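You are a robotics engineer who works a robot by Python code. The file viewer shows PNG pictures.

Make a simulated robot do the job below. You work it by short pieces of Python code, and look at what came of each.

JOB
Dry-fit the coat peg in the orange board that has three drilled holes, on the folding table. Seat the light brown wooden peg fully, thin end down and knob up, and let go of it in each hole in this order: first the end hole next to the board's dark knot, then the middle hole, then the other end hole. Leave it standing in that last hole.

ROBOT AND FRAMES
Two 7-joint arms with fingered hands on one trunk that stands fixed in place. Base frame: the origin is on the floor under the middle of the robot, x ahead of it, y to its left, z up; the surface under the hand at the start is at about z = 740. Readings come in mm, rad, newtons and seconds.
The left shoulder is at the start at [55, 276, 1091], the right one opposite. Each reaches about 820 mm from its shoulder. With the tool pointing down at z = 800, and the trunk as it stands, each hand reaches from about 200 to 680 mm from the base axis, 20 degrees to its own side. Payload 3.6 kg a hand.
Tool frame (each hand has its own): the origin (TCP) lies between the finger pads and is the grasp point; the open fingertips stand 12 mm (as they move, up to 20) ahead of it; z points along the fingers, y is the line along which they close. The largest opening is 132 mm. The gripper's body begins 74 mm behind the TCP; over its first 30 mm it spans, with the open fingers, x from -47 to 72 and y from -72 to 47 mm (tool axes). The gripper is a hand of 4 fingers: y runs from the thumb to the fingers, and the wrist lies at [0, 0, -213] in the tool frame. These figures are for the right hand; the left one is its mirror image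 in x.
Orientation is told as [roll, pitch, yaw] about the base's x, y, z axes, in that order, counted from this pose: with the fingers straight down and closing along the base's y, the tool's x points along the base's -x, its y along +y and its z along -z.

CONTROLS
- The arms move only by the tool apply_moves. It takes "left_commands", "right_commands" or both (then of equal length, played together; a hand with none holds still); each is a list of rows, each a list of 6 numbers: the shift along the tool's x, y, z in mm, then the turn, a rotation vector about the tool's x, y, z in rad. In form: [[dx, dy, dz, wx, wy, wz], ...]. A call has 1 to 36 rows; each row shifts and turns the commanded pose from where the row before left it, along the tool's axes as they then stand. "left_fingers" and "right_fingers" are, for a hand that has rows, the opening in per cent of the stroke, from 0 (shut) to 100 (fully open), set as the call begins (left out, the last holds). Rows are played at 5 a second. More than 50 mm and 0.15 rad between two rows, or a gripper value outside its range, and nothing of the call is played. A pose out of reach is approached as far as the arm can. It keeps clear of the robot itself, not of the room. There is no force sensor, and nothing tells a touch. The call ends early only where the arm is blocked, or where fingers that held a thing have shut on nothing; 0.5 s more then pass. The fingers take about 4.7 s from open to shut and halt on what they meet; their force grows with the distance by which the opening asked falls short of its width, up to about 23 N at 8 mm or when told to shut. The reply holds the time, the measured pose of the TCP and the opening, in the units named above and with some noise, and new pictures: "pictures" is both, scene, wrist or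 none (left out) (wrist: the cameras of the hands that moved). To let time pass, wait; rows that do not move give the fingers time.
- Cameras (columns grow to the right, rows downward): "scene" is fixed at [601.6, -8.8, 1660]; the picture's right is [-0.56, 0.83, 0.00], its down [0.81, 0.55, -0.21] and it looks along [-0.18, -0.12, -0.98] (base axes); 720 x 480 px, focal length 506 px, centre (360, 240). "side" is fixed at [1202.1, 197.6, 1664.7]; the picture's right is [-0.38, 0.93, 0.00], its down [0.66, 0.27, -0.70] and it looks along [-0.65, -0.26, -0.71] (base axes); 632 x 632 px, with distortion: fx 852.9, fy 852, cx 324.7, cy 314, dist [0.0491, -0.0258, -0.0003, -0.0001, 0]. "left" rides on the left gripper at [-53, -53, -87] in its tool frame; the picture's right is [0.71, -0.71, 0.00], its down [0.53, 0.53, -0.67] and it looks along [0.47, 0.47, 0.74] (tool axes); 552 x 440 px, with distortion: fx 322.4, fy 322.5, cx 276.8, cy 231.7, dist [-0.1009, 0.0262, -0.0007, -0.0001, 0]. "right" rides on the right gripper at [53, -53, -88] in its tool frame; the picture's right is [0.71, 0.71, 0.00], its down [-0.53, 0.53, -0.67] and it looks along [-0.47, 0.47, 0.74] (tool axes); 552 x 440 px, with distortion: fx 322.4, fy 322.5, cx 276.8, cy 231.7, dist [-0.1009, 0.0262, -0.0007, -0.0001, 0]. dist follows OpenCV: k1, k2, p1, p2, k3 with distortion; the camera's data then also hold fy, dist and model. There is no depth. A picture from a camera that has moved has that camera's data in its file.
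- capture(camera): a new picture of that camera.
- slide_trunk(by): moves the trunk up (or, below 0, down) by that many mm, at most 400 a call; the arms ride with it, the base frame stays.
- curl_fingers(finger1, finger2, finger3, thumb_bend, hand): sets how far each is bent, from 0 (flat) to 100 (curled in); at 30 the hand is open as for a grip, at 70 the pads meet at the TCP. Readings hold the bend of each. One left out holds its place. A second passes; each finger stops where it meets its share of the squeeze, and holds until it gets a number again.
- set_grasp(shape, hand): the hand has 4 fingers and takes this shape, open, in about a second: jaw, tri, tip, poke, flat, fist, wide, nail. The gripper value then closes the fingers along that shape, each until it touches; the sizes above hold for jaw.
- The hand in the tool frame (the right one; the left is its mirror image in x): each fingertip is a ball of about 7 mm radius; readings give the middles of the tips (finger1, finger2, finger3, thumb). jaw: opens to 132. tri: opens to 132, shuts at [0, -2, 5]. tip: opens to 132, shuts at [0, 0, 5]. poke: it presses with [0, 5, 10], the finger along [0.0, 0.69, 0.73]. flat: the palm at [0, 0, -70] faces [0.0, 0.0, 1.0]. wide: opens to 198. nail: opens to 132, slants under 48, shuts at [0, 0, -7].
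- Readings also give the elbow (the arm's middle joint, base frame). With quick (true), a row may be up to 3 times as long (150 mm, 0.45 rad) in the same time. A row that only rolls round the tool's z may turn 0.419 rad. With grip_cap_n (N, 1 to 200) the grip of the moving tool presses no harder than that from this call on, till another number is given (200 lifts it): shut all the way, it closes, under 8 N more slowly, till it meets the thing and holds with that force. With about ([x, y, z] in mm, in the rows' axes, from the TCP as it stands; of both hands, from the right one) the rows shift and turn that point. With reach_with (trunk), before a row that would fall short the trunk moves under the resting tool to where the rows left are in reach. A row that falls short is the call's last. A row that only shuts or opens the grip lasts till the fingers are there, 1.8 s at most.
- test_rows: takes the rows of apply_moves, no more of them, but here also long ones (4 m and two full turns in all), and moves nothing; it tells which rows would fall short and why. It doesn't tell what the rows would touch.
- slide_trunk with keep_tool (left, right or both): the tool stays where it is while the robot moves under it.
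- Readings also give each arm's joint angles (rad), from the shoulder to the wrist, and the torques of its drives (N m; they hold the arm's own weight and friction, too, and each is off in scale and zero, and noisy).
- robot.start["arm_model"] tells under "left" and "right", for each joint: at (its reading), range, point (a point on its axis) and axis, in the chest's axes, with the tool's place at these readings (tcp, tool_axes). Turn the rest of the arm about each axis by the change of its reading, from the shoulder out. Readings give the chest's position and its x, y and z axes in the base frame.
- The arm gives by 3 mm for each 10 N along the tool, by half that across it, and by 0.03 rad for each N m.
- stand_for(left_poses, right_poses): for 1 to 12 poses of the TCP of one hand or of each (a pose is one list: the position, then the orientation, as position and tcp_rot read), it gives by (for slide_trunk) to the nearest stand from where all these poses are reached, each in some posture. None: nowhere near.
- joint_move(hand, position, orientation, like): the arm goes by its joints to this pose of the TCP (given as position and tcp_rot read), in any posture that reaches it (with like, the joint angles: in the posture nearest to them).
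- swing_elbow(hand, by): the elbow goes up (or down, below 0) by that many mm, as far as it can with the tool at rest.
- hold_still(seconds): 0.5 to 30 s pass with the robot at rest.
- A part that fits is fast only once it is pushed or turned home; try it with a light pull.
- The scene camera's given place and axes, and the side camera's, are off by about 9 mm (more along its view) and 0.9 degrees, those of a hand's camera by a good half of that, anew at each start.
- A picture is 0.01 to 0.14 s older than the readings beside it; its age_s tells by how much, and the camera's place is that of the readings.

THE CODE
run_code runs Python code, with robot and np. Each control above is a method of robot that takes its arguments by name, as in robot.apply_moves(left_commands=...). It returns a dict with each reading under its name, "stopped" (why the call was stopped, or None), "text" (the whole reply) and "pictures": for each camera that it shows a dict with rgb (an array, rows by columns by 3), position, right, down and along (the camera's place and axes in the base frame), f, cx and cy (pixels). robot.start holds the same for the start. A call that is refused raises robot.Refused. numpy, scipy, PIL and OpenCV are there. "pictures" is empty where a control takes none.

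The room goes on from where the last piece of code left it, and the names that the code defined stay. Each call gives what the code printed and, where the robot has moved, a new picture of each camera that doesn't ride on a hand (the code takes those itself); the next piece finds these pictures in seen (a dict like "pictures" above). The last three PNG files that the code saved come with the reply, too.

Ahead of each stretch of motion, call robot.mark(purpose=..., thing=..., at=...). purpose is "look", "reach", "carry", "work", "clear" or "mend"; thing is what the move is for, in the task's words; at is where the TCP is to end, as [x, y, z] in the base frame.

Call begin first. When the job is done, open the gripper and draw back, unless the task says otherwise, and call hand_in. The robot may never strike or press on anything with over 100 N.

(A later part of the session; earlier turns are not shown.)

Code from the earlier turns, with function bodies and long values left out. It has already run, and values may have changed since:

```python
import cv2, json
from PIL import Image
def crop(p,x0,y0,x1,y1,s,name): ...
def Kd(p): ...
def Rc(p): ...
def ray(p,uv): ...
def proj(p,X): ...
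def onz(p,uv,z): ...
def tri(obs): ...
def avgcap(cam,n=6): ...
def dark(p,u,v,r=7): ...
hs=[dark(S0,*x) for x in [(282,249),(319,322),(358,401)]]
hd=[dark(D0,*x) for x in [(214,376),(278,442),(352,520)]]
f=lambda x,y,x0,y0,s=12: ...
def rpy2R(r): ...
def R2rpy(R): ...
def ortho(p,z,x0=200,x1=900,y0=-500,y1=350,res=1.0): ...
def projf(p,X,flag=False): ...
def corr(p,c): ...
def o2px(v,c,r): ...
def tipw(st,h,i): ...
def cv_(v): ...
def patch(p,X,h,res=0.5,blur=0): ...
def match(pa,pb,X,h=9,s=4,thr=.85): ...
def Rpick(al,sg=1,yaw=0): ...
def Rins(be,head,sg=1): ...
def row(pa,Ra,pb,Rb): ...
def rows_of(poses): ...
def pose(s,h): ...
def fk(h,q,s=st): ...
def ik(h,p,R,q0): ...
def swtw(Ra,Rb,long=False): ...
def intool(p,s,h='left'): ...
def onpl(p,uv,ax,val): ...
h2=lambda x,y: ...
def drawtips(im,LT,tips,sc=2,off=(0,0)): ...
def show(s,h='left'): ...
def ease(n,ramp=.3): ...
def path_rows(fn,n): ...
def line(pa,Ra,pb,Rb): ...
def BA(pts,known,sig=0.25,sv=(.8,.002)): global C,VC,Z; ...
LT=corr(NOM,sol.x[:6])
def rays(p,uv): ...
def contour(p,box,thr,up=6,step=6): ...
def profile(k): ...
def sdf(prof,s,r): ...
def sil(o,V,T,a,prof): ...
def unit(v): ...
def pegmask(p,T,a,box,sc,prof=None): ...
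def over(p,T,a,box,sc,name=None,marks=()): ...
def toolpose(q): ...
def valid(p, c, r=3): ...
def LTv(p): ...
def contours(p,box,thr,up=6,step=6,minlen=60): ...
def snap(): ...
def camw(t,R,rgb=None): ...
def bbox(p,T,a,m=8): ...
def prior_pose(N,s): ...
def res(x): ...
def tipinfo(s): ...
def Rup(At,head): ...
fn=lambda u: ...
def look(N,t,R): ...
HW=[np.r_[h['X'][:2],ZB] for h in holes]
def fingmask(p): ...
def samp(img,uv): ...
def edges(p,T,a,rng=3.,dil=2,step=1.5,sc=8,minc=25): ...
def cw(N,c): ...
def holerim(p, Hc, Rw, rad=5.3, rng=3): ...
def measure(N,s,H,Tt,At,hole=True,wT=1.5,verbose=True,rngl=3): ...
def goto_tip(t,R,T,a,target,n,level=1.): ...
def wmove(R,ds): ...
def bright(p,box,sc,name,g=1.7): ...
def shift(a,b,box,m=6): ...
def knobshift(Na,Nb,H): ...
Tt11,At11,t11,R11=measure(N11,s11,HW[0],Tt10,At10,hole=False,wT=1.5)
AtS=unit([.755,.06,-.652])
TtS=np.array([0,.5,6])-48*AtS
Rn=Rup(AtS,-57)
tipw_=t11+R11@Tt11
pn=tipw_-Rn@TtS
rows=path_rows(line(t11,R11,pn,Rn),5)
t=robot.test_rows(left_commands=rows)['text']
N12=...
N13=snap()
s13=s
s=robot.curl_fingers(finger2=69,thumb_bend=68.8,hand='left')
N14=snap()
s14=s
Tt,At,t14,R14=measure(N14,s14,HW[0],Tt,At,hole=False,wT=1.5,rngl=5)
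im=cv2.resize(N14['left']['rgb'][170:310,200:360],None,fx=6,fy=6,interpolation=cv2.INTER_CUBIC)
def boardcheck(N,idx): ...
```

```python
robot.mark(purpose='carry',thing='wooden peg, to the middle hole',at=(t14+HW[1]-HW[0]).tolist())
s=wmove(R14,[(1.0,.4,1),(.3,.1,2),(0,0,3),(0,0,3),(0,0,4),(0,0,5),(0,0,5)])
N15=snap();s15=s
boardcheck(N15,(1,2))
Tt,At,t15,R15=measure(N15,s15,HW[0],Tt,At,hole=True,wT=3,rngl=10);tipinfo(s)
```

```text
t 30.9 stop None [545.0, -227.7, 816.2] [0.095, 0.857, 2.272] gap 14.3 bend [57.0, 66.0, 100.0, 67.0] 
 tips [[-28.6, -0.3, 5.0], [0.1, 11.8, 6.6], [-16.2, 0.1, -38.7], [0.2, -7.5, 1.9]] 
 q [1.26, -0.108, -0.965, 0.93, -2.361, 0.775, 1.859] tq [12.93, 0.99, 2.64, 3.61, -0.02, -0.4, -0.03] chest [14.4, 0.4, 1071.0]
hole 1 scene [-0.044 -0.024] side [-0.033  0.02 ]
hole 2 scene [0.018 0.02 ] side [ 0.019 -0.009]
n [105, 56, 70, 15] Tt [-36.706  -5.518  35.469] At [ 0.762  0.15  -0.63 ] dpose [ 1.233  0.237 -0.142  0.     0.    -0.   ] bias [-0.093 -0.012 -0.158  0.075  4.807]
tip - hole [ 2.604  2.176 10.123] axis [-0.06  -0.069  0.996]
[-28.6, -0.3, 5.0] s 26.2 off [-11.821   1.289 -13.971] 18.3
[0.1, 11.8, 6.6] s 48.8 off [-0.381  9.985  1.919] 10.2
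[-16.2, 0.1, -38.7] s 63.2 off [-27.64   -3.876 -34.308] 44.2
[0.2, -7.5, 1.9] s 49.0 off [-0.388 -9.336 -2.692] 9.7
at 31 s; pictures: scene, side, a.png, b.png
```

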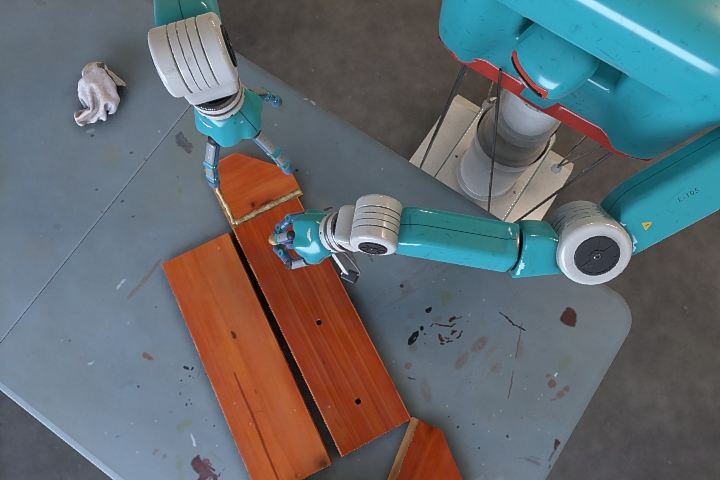

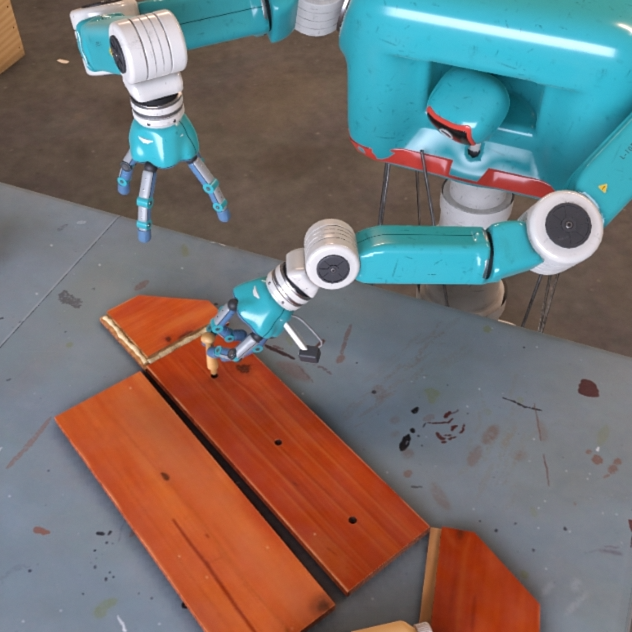

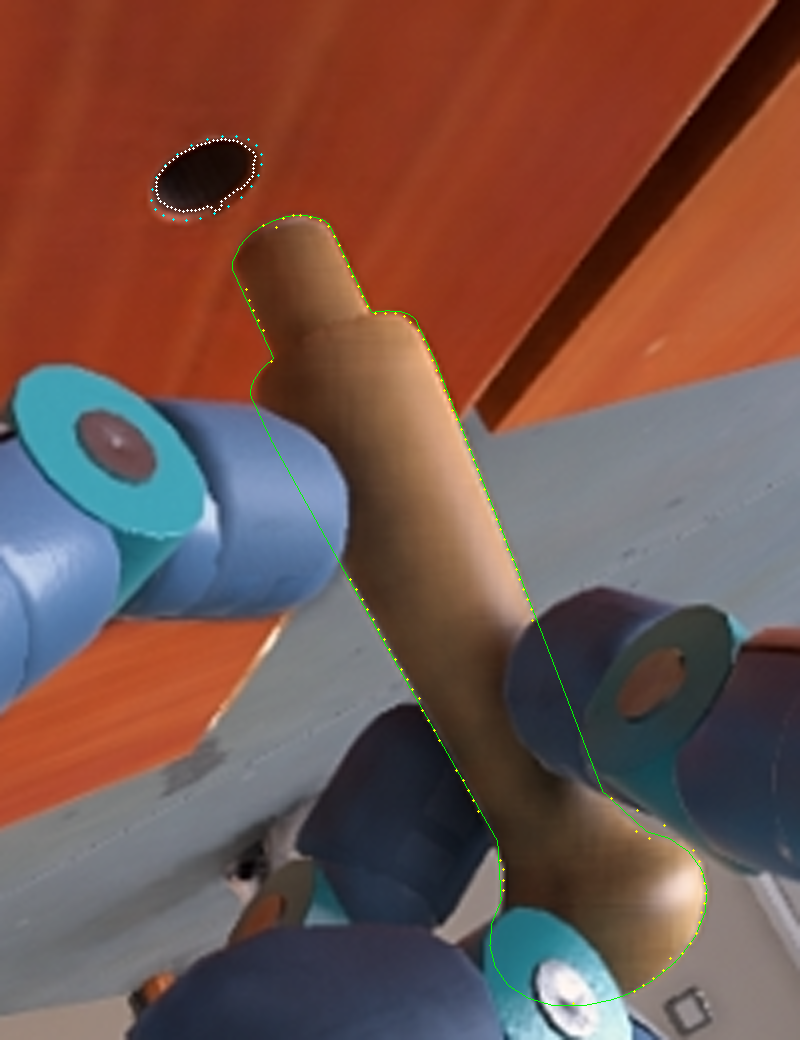

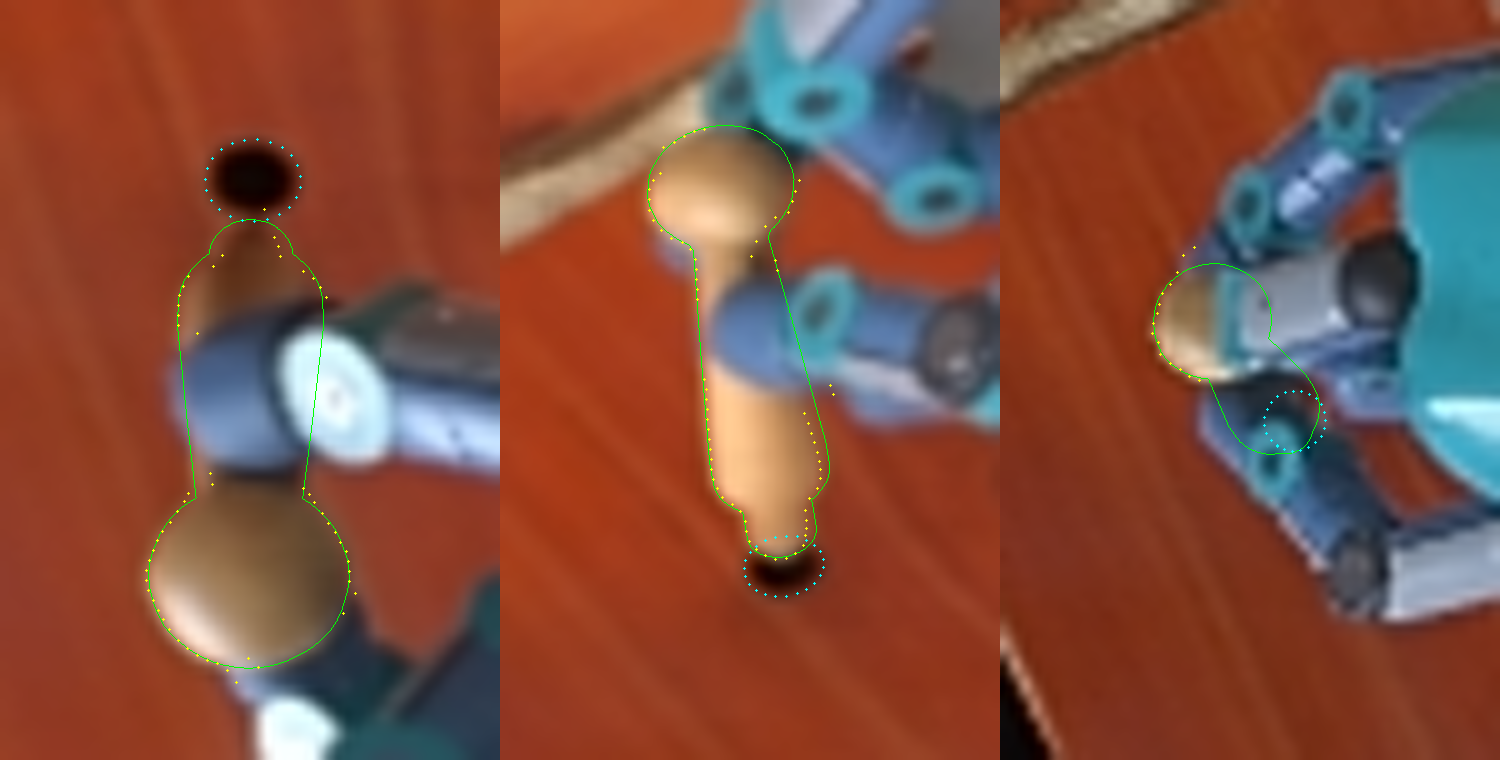

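```python
def carry(t,R,H,head,hgt=9):
    Rn=Rup(At,head);pn=H+[0,0,hgt]-Rn@Tt;ln=line(t,R,pn,Rn)
    fn=lambda u:(ln(u)[0]+np.array([0,0,8*np.sin(np.pi*u)]),ln(u)[1])
    rows=path_rows(fn,9)
    tx=robot.test_rows(left_commands=rows+[row(pn,Rn,pn-[0,0,25],Rn)])['text'];print(tx.split('\n')[0])
    assert tx.startswith('every row')
    s=robot.apply_moves(left_commands=rows);show(s);return s
s=carry(t15,R15,HW[1],-50)
N16=snap();s16=s
Tt,At,t16,R16=measure(N16,s16,HW[1],Tt,At,hole=True,wT=.7)
```

```text
rows 9 max mm 21.1 max rad 0.03
every row is in reach
t 33.2 stop None [614.3, -96.7, 814.7] [0.233, 0.859, 2.57] gap 14.3 bend [57.0, 66.0, 100.0, 67.0] 
 tips [[-28.6, -0.3, 5.0], [0.1, 11.8, 6.6], [-16.2, 0.1, -38.7], [0.2, -7.5, 1.9]] 
 q [1.136, 0.187, -0.888, 1.147, -2.32, 0.803, 1.918] tq [13.62, 1.22, 3.04, 3.58, -0.02, -0.51, -0.04] chest [14.5, 0.3, 1070.8]
n [100, 64, 71, 17] Tt [-36.634  -5.602  35.567] At [ 0.76   0.152 -0.632] dpose [ 1.481  0.394  0.866 -0.001 -0.     0.   ] bias [-0.108  0.056 -0.225  0.135  4.814]
tip - hole [ 0.007  0.607 10.571] axis [ 0.001 -0.002  1.   ]
at 33 s; pictures: scene, side, a.png, b.png
```

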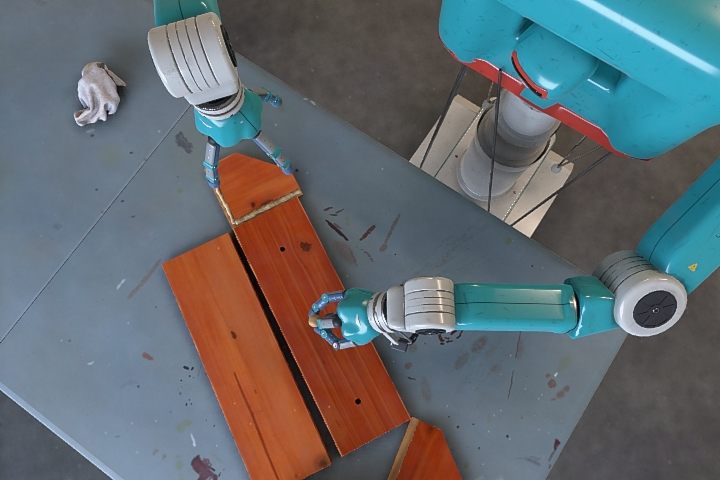

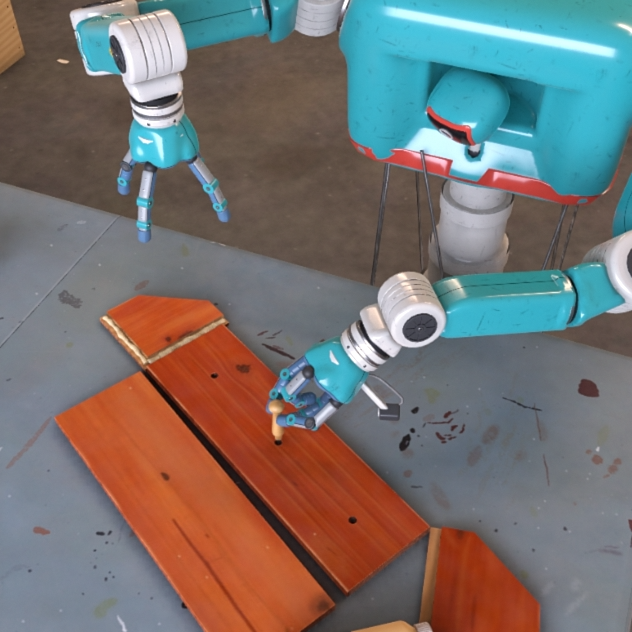

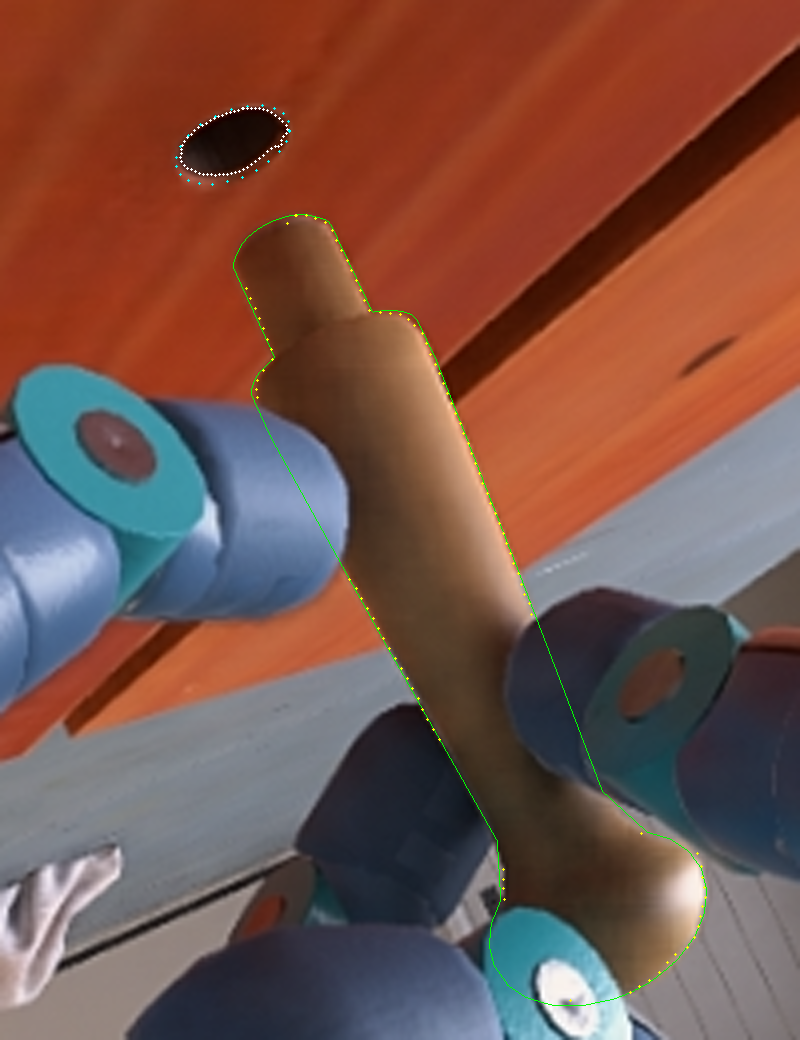

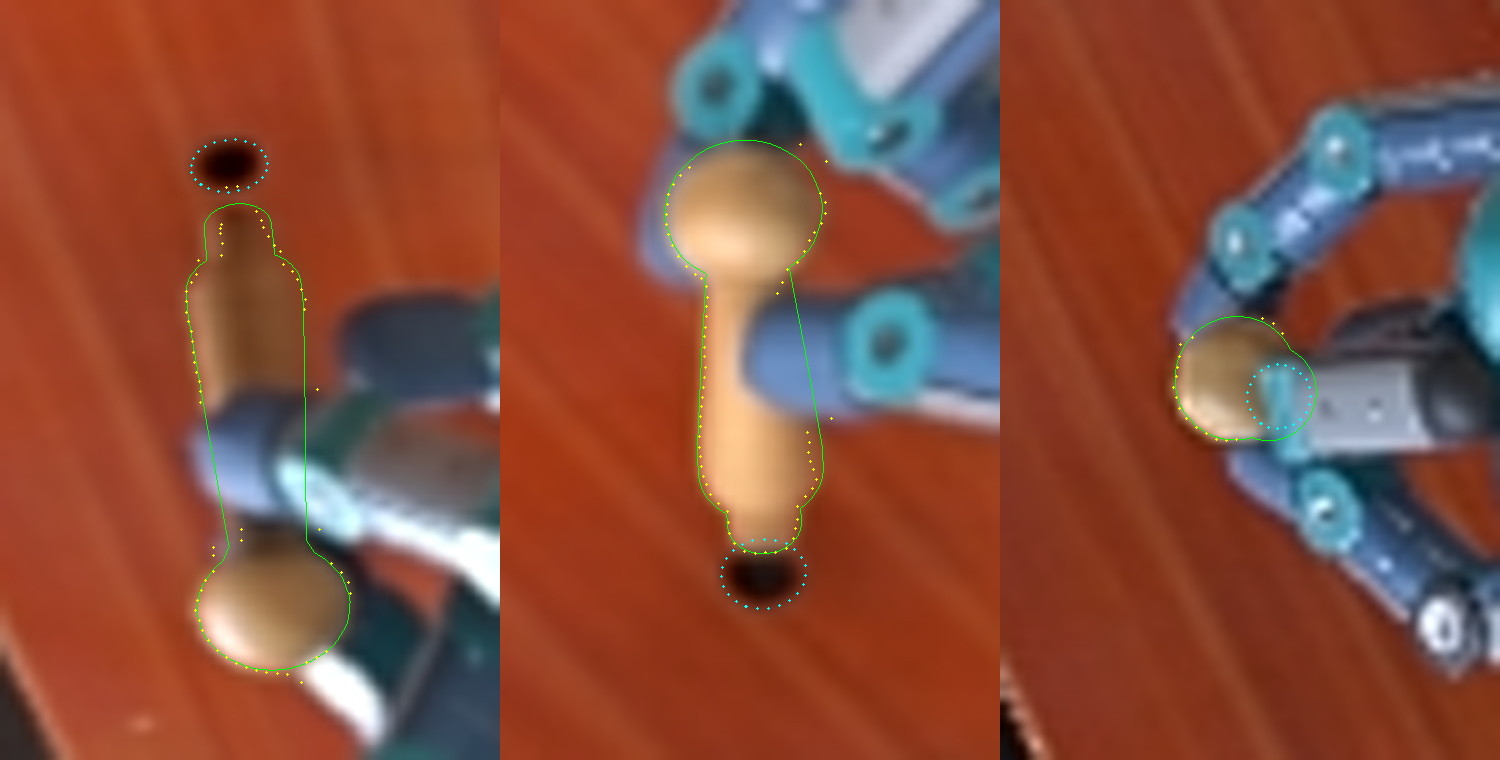

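```python
s=wmove(R16,[(0,-.2,-2.6),(0,-.2,-3.5),(0,-.1,-2.6)])
N17=snap();s17=s
_,_,t17,R17=measure(N17,s17,HW[1],Tt,At,hole=False,wT=.5)
bright(N17['left'],(175,75,255,155),11,'c.png',1.4)
```

```text
t 34.2 stop None [615.1, -98.3, 806.5] [0.234, 0.859, 2.568] gap 14.3 bend [57.0, 66.0, 100.0, 67.0] 
 tips [[-28.6, -0.3, 5.0], [0.1, 11.8, 6.6], [-16.2, 0.1, -38.7], [0.2, -7.5, 1.9]] 
 q [1.127, 0.178, -0.894, 1.127, -2.321, 0.784, 1.906] tq [13.27, 1.55, 3.25, 4.5, -0.09, -0.44, 0.03] chest [14.5, 0.3, 1070.8]
n [99, 64, 72, 17] Tt [-36.64   -5.612  35.488] At [ 0.762  0.153 -0.629] dpose [ 1.863  0.003  1.095  0.    -0.001  0.   ] bias [-0.097 -0.003 -0.295  0.176  5.2  ]
tip - hole [-0.19  -0.085  1.622] axis [ 0.002 -0.007  1.   ]
at 34 s; pictures: scene, side, a.png, b.png, c.png
```

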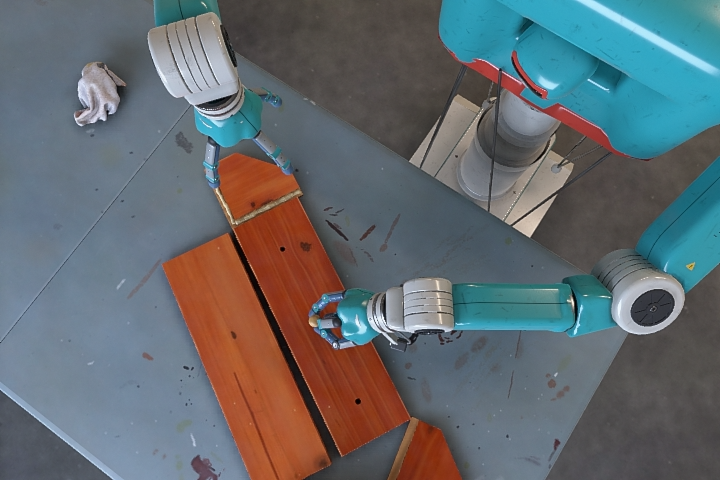

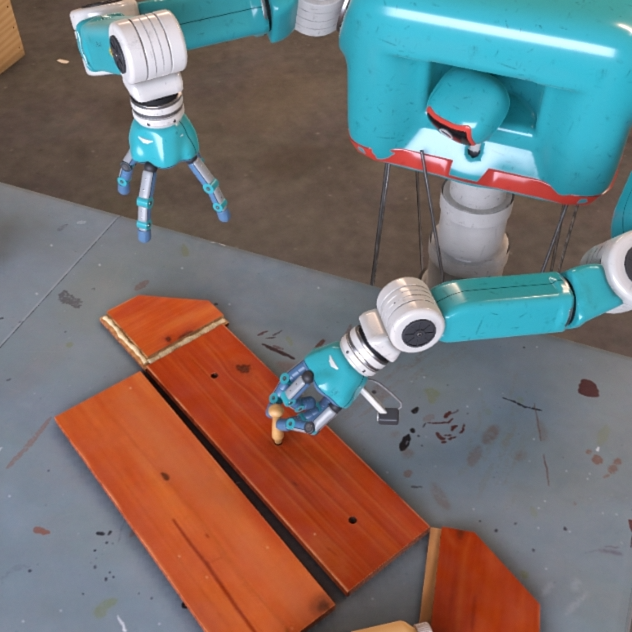

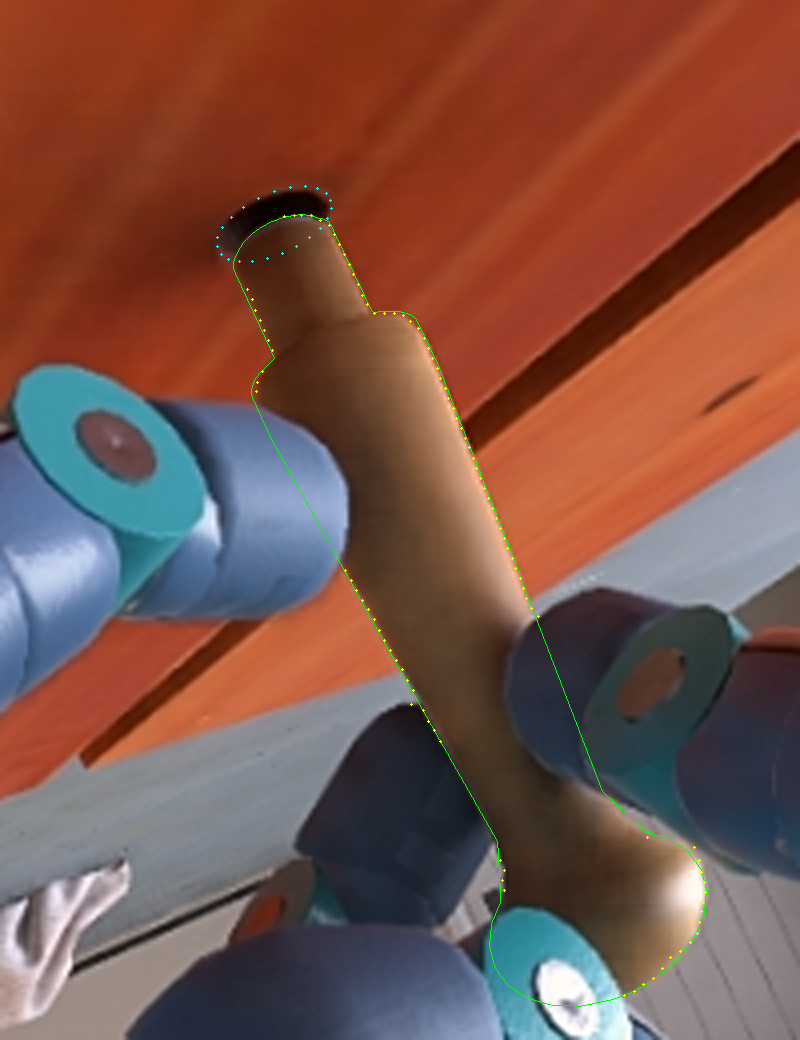

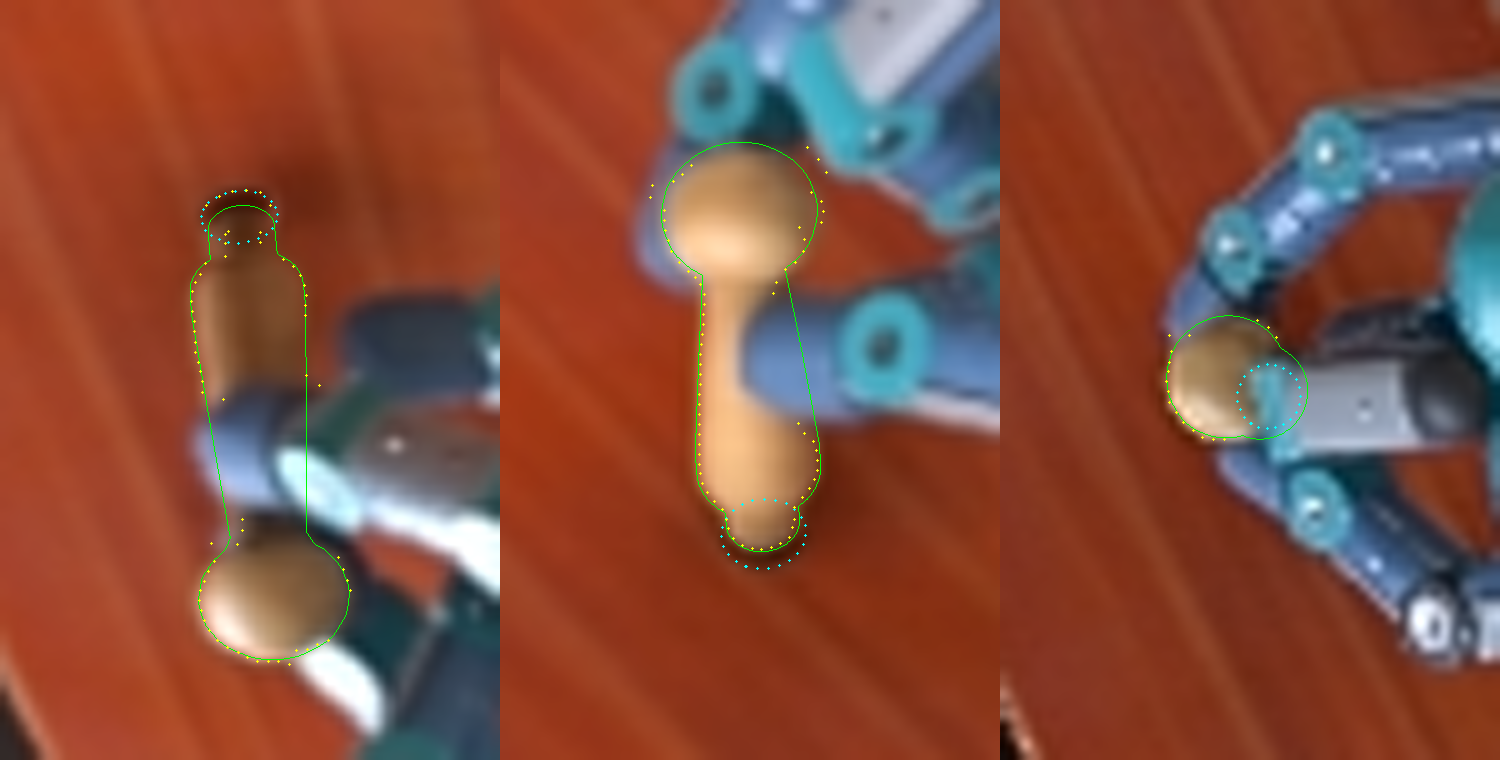

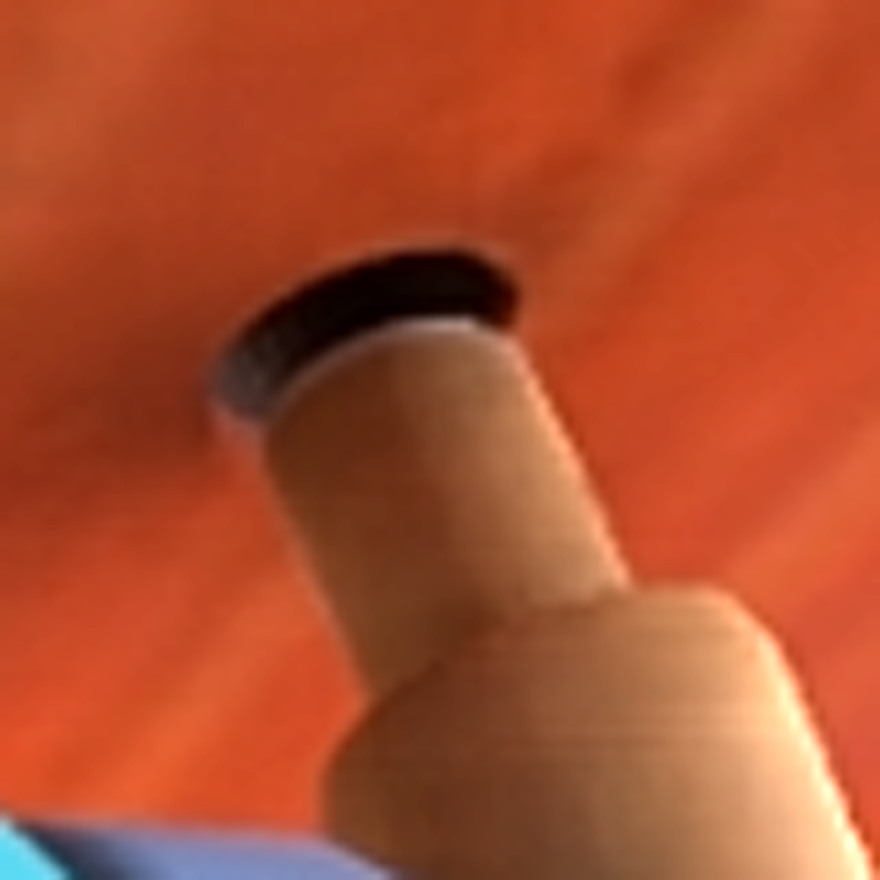

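```python
robot.mark(purpose='work',thing='seat the wooden peg in the middle hole',at=(t17-[0,0,15]).tolist())
s=wmove(R17,[(.1,.05,-1.4),(0,0,-1.6),(0,0,-2.2)])
La=robot.capture(camera='left')['pictures']['left'];sh=shift(N17['left'],La,(230,122,254,142),10);print(sh)
if np.hypot(*sh[:2])<2.5:
    s=wmove(R17,[(0,0,-3),(0,0,-3),(0,0,-2.2),(0,0,-1.5),(0,0,-1)])
N18=snap();s18=s
print(shift(N17['left'],N18['left'],(232,122,254,142),10))
Tt18,At18,t18,R18=measure(N18,s18,HW[1],Tt,At,hole=False,wT=1.5,rngl=5)
bright(N18['left'],(175,85,275,165),10,'c.png',1.6);boardcheck(N18,(0,2))
```

```text
t 35.0 stop None [614.6, -98.1, 801.4] [0.233, 0.859, 2.568] gap 14.3 bend [57.0, 66.0, 100.0, 67.0] 
 tips [[-28.6, -0.3, 5.0], [0.1, 11.8, 6.6], [-16.2, 0.1, -38.7], [0.2, -7.5, 1.9]] 
 q [1.121, 0.171, -0.897, 1.115, -2.327, 0.773, 1.904] tq [12.94, 1.65, 2.94, 4.49, -0.09, -0.48, 0.09] chest [14.6, 0.3, 1070.8]
(np.float64(0.375), np.float64(0.0), 0.98)
t 36.1 stop None [614.7, -98.1, 793.0] [0.236, 0.862, 2.565] gap 14.5 bend [57.0, 66.0, 100.0, 67.0] 
 tips [[-28.6, -0.3, 5.0], [0.1, 11.8, 6.6], [-16.2, 0.1, -38.7], [0.2, -7.5, 1.9]] 
 q [1.11, 0.162, -0.901, 1.096, -2.327, 0.75, 1.89] tq [11.96, 1.27, 2.8, 3.89, -0.01, -0.12, 0.1] chest [14.2, 0.4, 1070.9]
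(np.float64(0.625), np.float64(1.125), 0.958)
n [76, 47, 62, 16] Tt [-36.372  -5.684  34.894] At [ 0.766  0.162 -0.622] dpose [ 1.459  0.314  0.286 -0.     0.     0.   ] bias [-0.067  0.016 -0.243  0.142  5.2  ]
tip - hole [ -0.297   0.167 -12.173] axis [ 0.002 -0.016  1.   ]
hole 0 scene [ 0.024 -0.008] side [0.006 0.013]
hole 2 scene [0.018 0.017] side [ 0.01  -0.012]
at 36 s; pictures: scene, side, a.png, b.png, c.png
```

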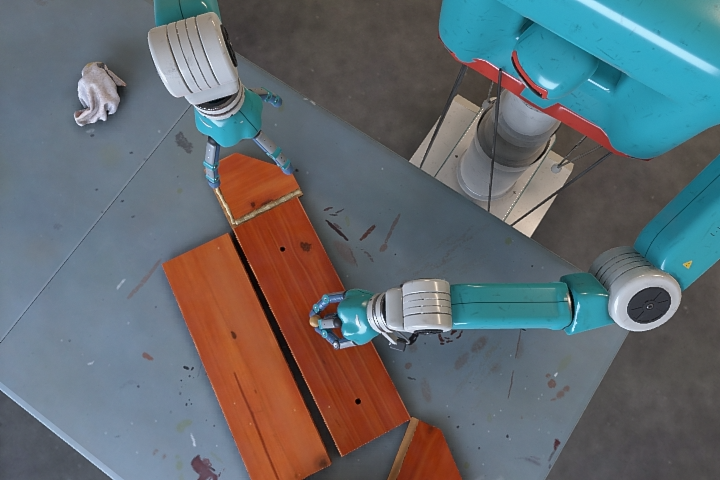

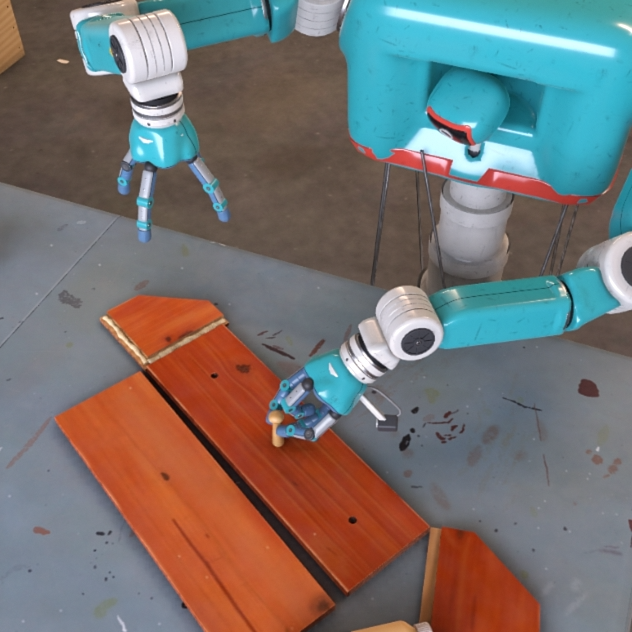

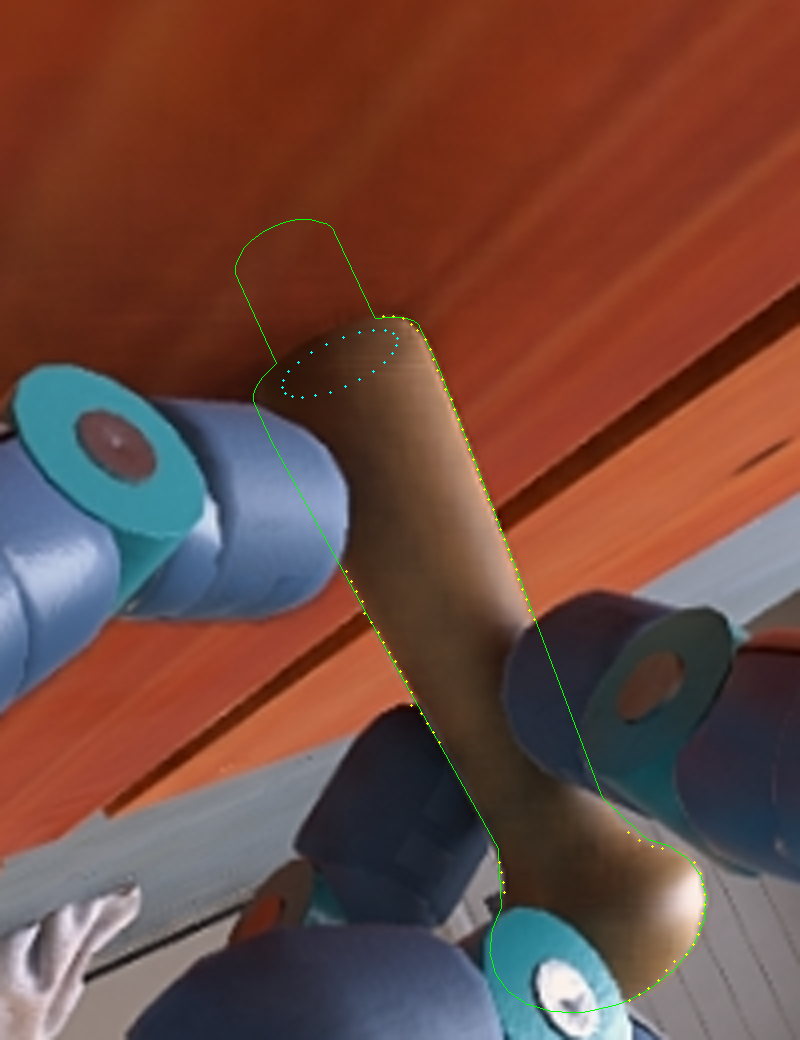

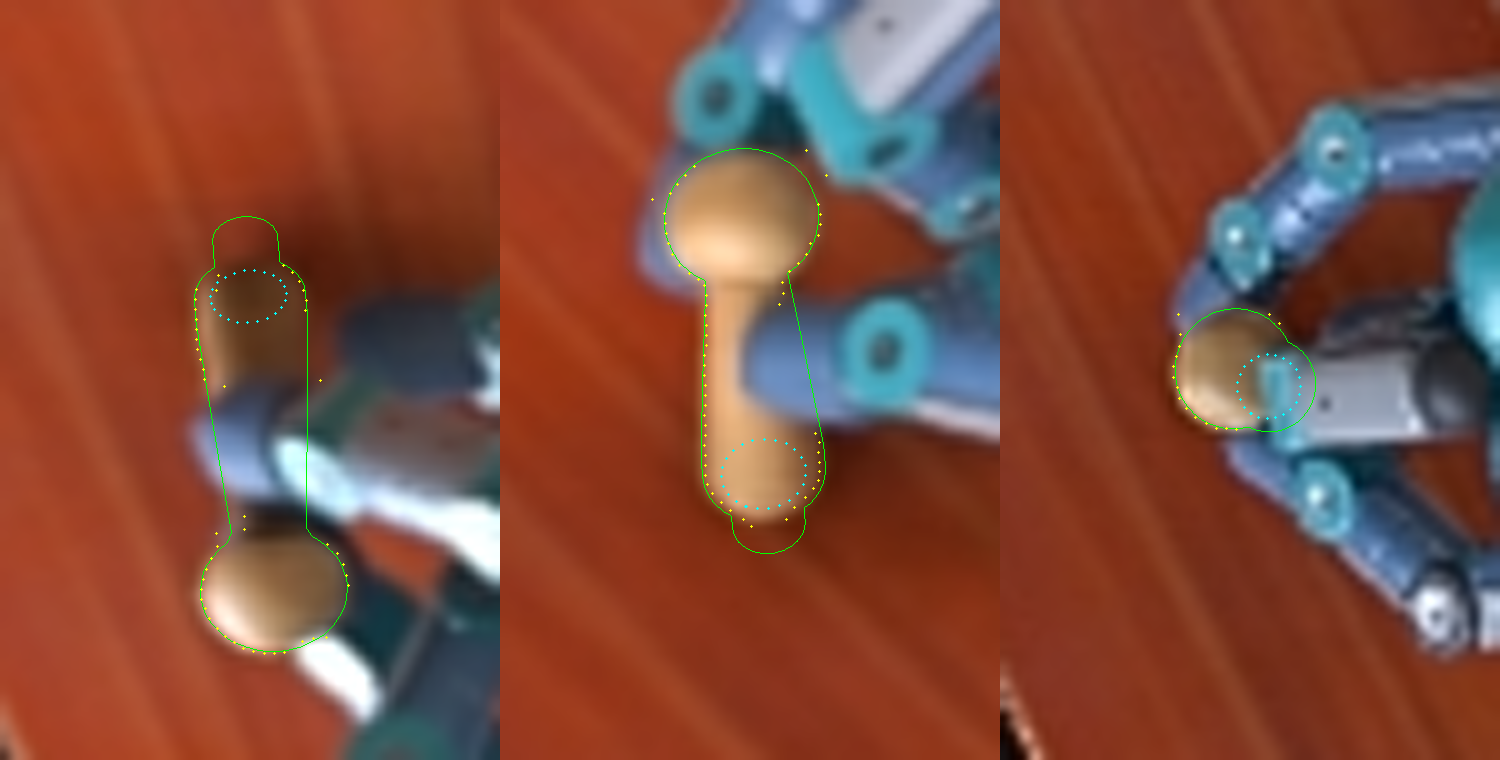

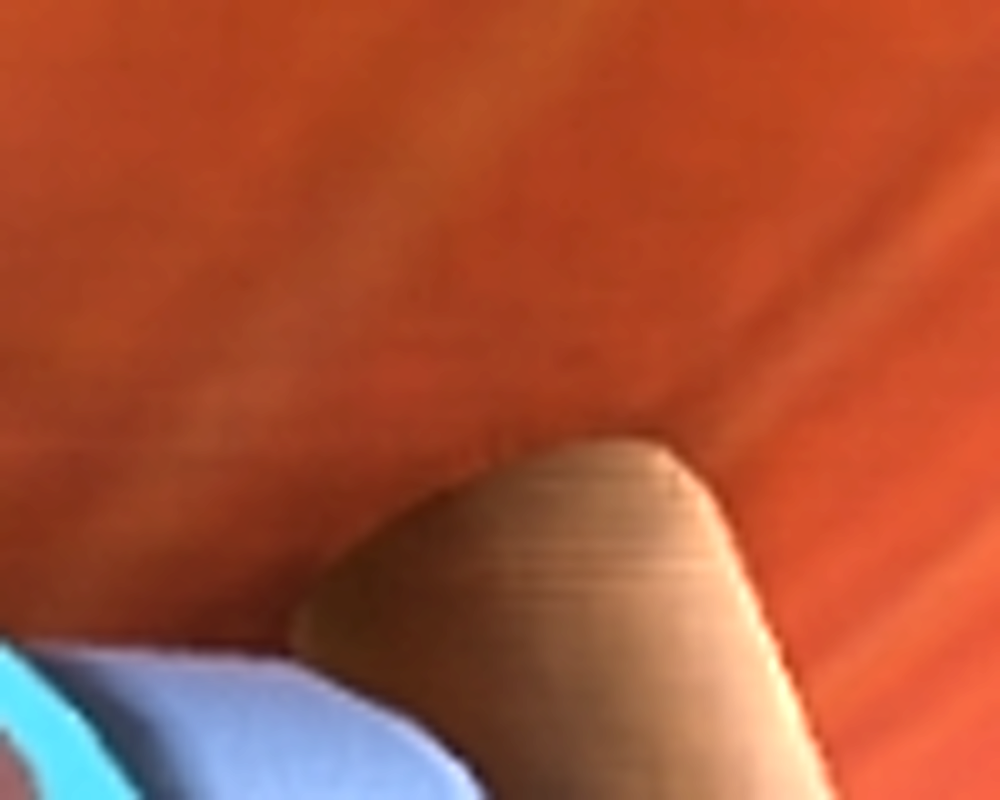

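```python
robot.mark(purpose='clear',thing='wooden peg, seated in the middle hole',at=t18.tolist())
s=robot.curl_fingers(finger2=58,thumb_bend=59,hand='left');show(s)
N19=snap();s19=s
knobshift(N18,N19,HW[1])
Tt,At,t19,R19=measure(N19,s19,HW[1],Tt18,At18,hole=False,wT=1.5,rngl=6);tipinfo(s)
sp=(np.array([0,0,6])-Tt)@At;print(sp,Tt+sp*At)
```

```text
t 37.2 stop None [615.3, -97.5, 790.4] [0.232, 0.861, 2.567] gap 22.3 bend [57.0, 58.0, 100.0, 59.0] 
 tips [[-28.6, -0.3, 5.0], [-0.6, 26.9, 4.0], [-16.2, 0.1, -38.7], [-0.2, -24.5, 4.7]] 
 q [1.11, 0.162, -0.902, 1.094, -2.327, 0.75, 1.89] tq [14.16, 1.34, 2.79, 4.01, 0.0, -0.45, -0.02] chest [14.5, 0.4, 1070.8]
right (np.float64(-0.5), np.float64(3.25), 0.537) side (np.float64(1.125), np.float64(0.125), 0.965) scene (np.float64(0.5), np.float64(0.125), 0.918) 
n [108, 59, 67, 25] Tt [-35.116  -5.497  34.215] At [ 0.761  0.158 -0.629] dpose [ 1.13   0.16   0.872  0.001 -0.001  0.   ] bias [-0.069  0.149 -0.205  0.085  5.2  ]
tip - hole [  0.088   0.568 -12.328] axis [-0.002 -0.01   1.   ]
[-28.6, -0.3, 5.0] s 24.2 off [-11.873   1.384 -14.028] 18.4
[-0.6, 26.9, 4.0] s 50.4 off [-3.852 24.442  1.472] 24.8
[-16.2, 0.1, -38.7] s 61.1 off [-27.63   -4.053 -34.473] 44.4
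[-0.2, -24.5, 4.7] s 42.1 off [  2.829 -25.656  -3.015] 26.0
45.3452683018934 [-0.591  1.661  5.701]
at 37 s; pictures: scene, side, a.png, b.png
```

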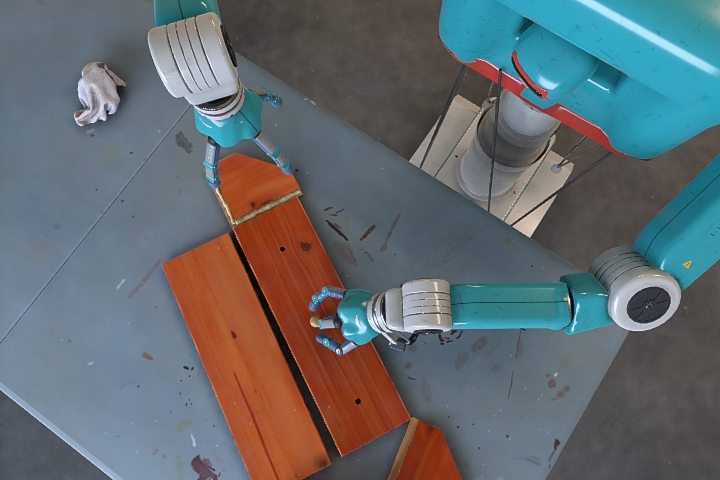

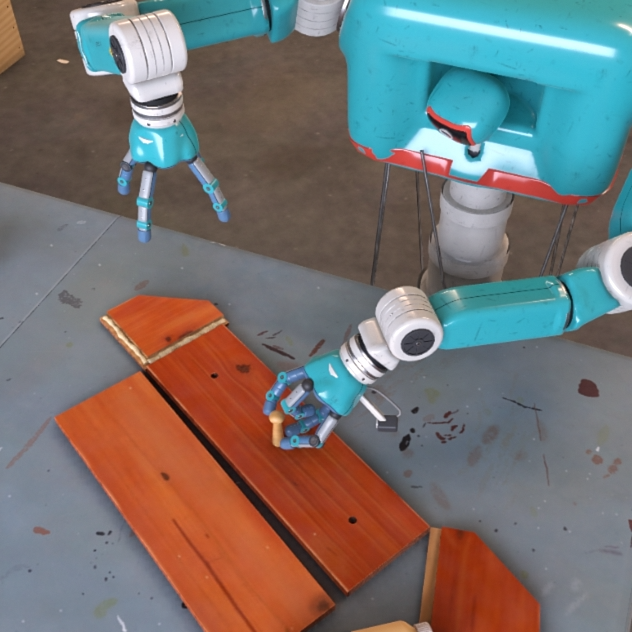

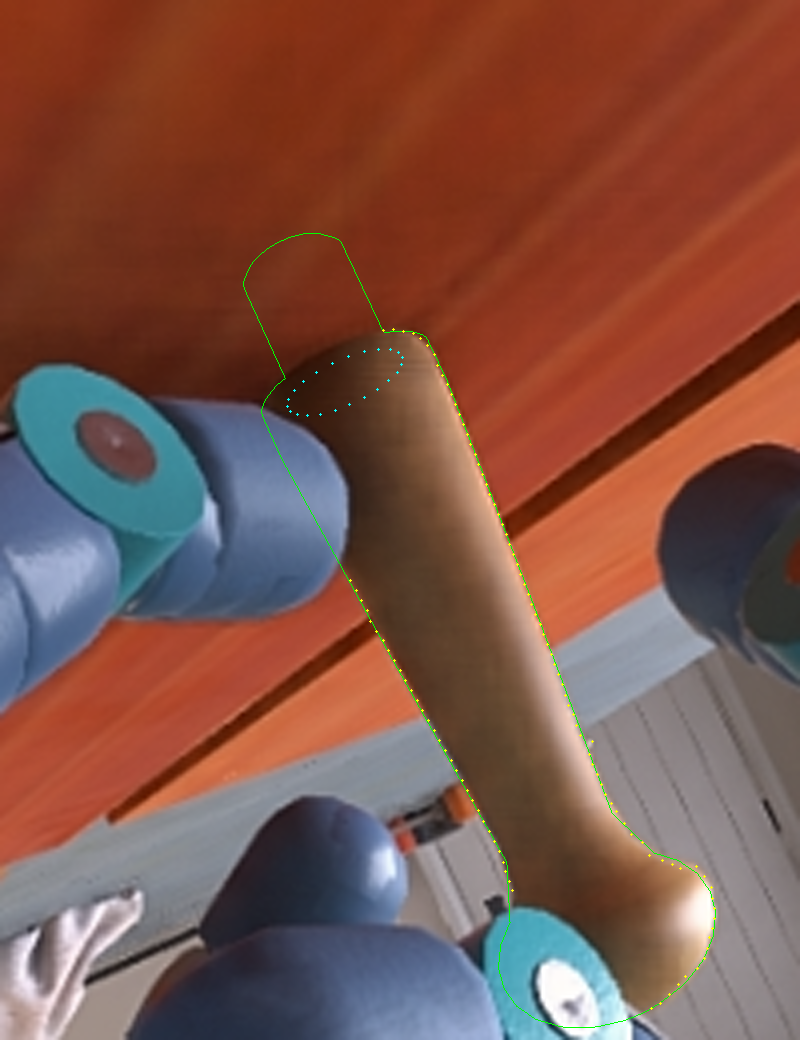

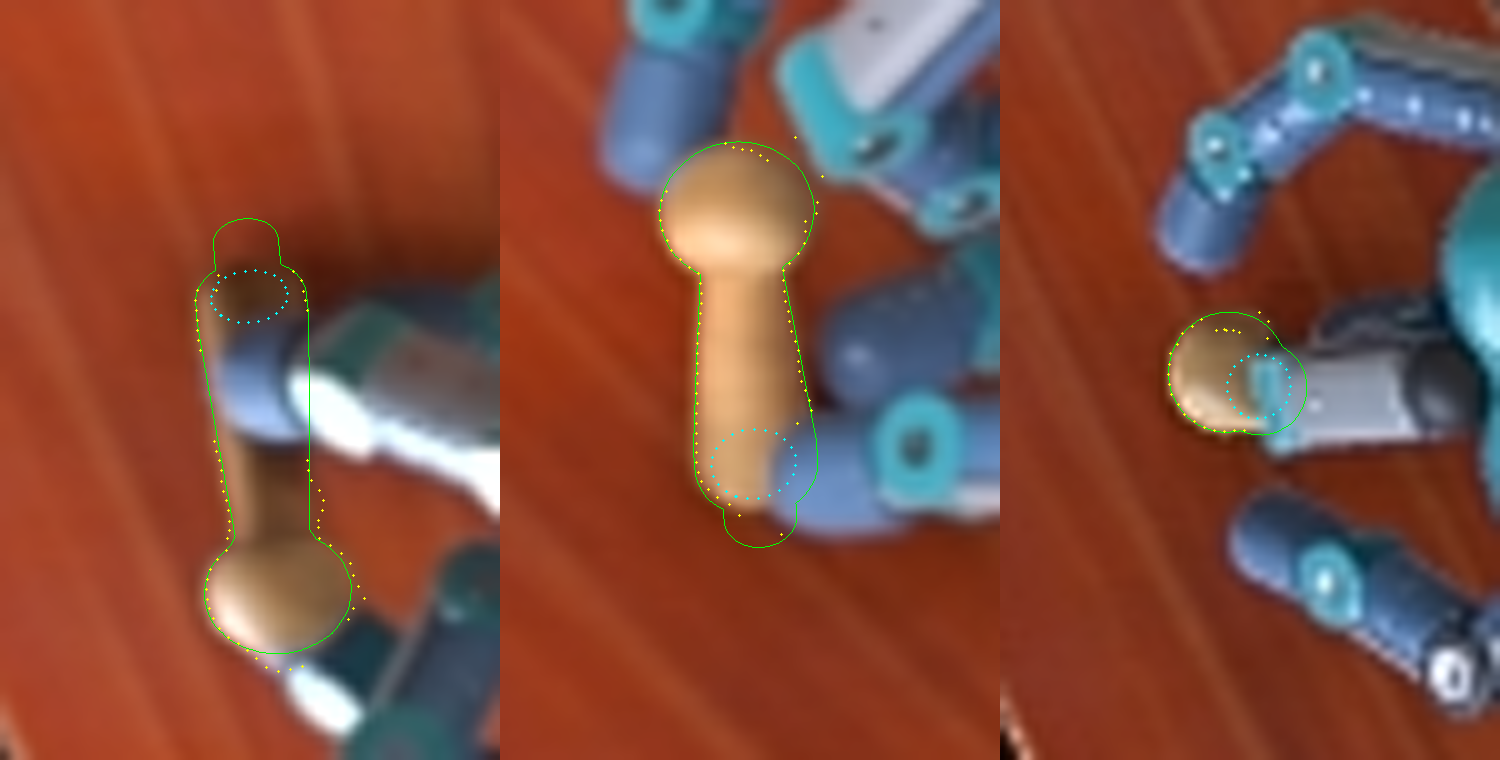

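```python
s=robot.hold_still(seconds=1.0)
robot.mark(purpose='reach',thing='wooden peg, standing in the middle hole',at=t19.tolist())
s=robot.curl_fingers(finger2=69,thumb_bend=68.8,hand='left');show(s)
N20=snap();s20=s
knobshift(N19,N20,HW[1])
Tt,At,t20,R20=measure(N20,s20,HW[1],Tt,At,hole=False,wT=1.5,rngl=6);tipinfo(s);boardcheck(N20,(0,2))
```

```text
t 39.5 stop None [615.4, -97.5, 790.7] [0.232, 0.861, 2.567] gap 15.2 bend [57.0, 67.0, 100.0, 68.0] 
 tips [[-28.6, -0.3, 5.0], [0.3, 11.0, 6.0], [-16.2, 0.1, -38.7], [-0.1, -10.5, 6.5]] 
 q [1.11, 0.162, -0.902, 1.094, -2.327, 0.75, 1.89] tq [13.3, 1.28, 3.11, 4.07, -0.04, -0.39, 0.07] chest [14.5, 0.4, 1070.8]
right (np.float64(6.0), np.float64(2.5), 0.567) side (np.float64(0.75), np.float64(0.5), 0.94) scene (np.float64(0.25), np.float64(0.375), 0.908) 
n [81, 53, 52, 14] Tt [-35.072  -5.337  34.189] At [ 0.755  0.136 -0.642] dpose [ 1.01  -0.197  0.884  0.001 -0.004  0.   ] bias [-0.075  0.059 -0.216  0.085  5.2  ]
tip - hole [  0.052   0.12  -11.971] axis [0.    0.015 1.   ]
[-28.6, -0.3, 5.0] s 24.3 off [-11.87    1.739 -13.589] 18.1
[0.3, 11.0, 6.0] s 47.0 off [-0.104  9.958  1.983] 10.2
[-16.2, 0.1, -38.7] s 61.8 off [-27.743  -2.945 -33.243] 43.4
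[-0.1, -10.5, 6.5] s 43.5 off [  2.168 -11.061   0.211] 11.3
hole 0 scene [ 0.019 -0.015] side [0.011 0.01 ]
hole 2 scene [0.017 0.01 ] side [ 0.008 -0.014]
at 39 s; pictures: scene, side, a.png, b.png
```

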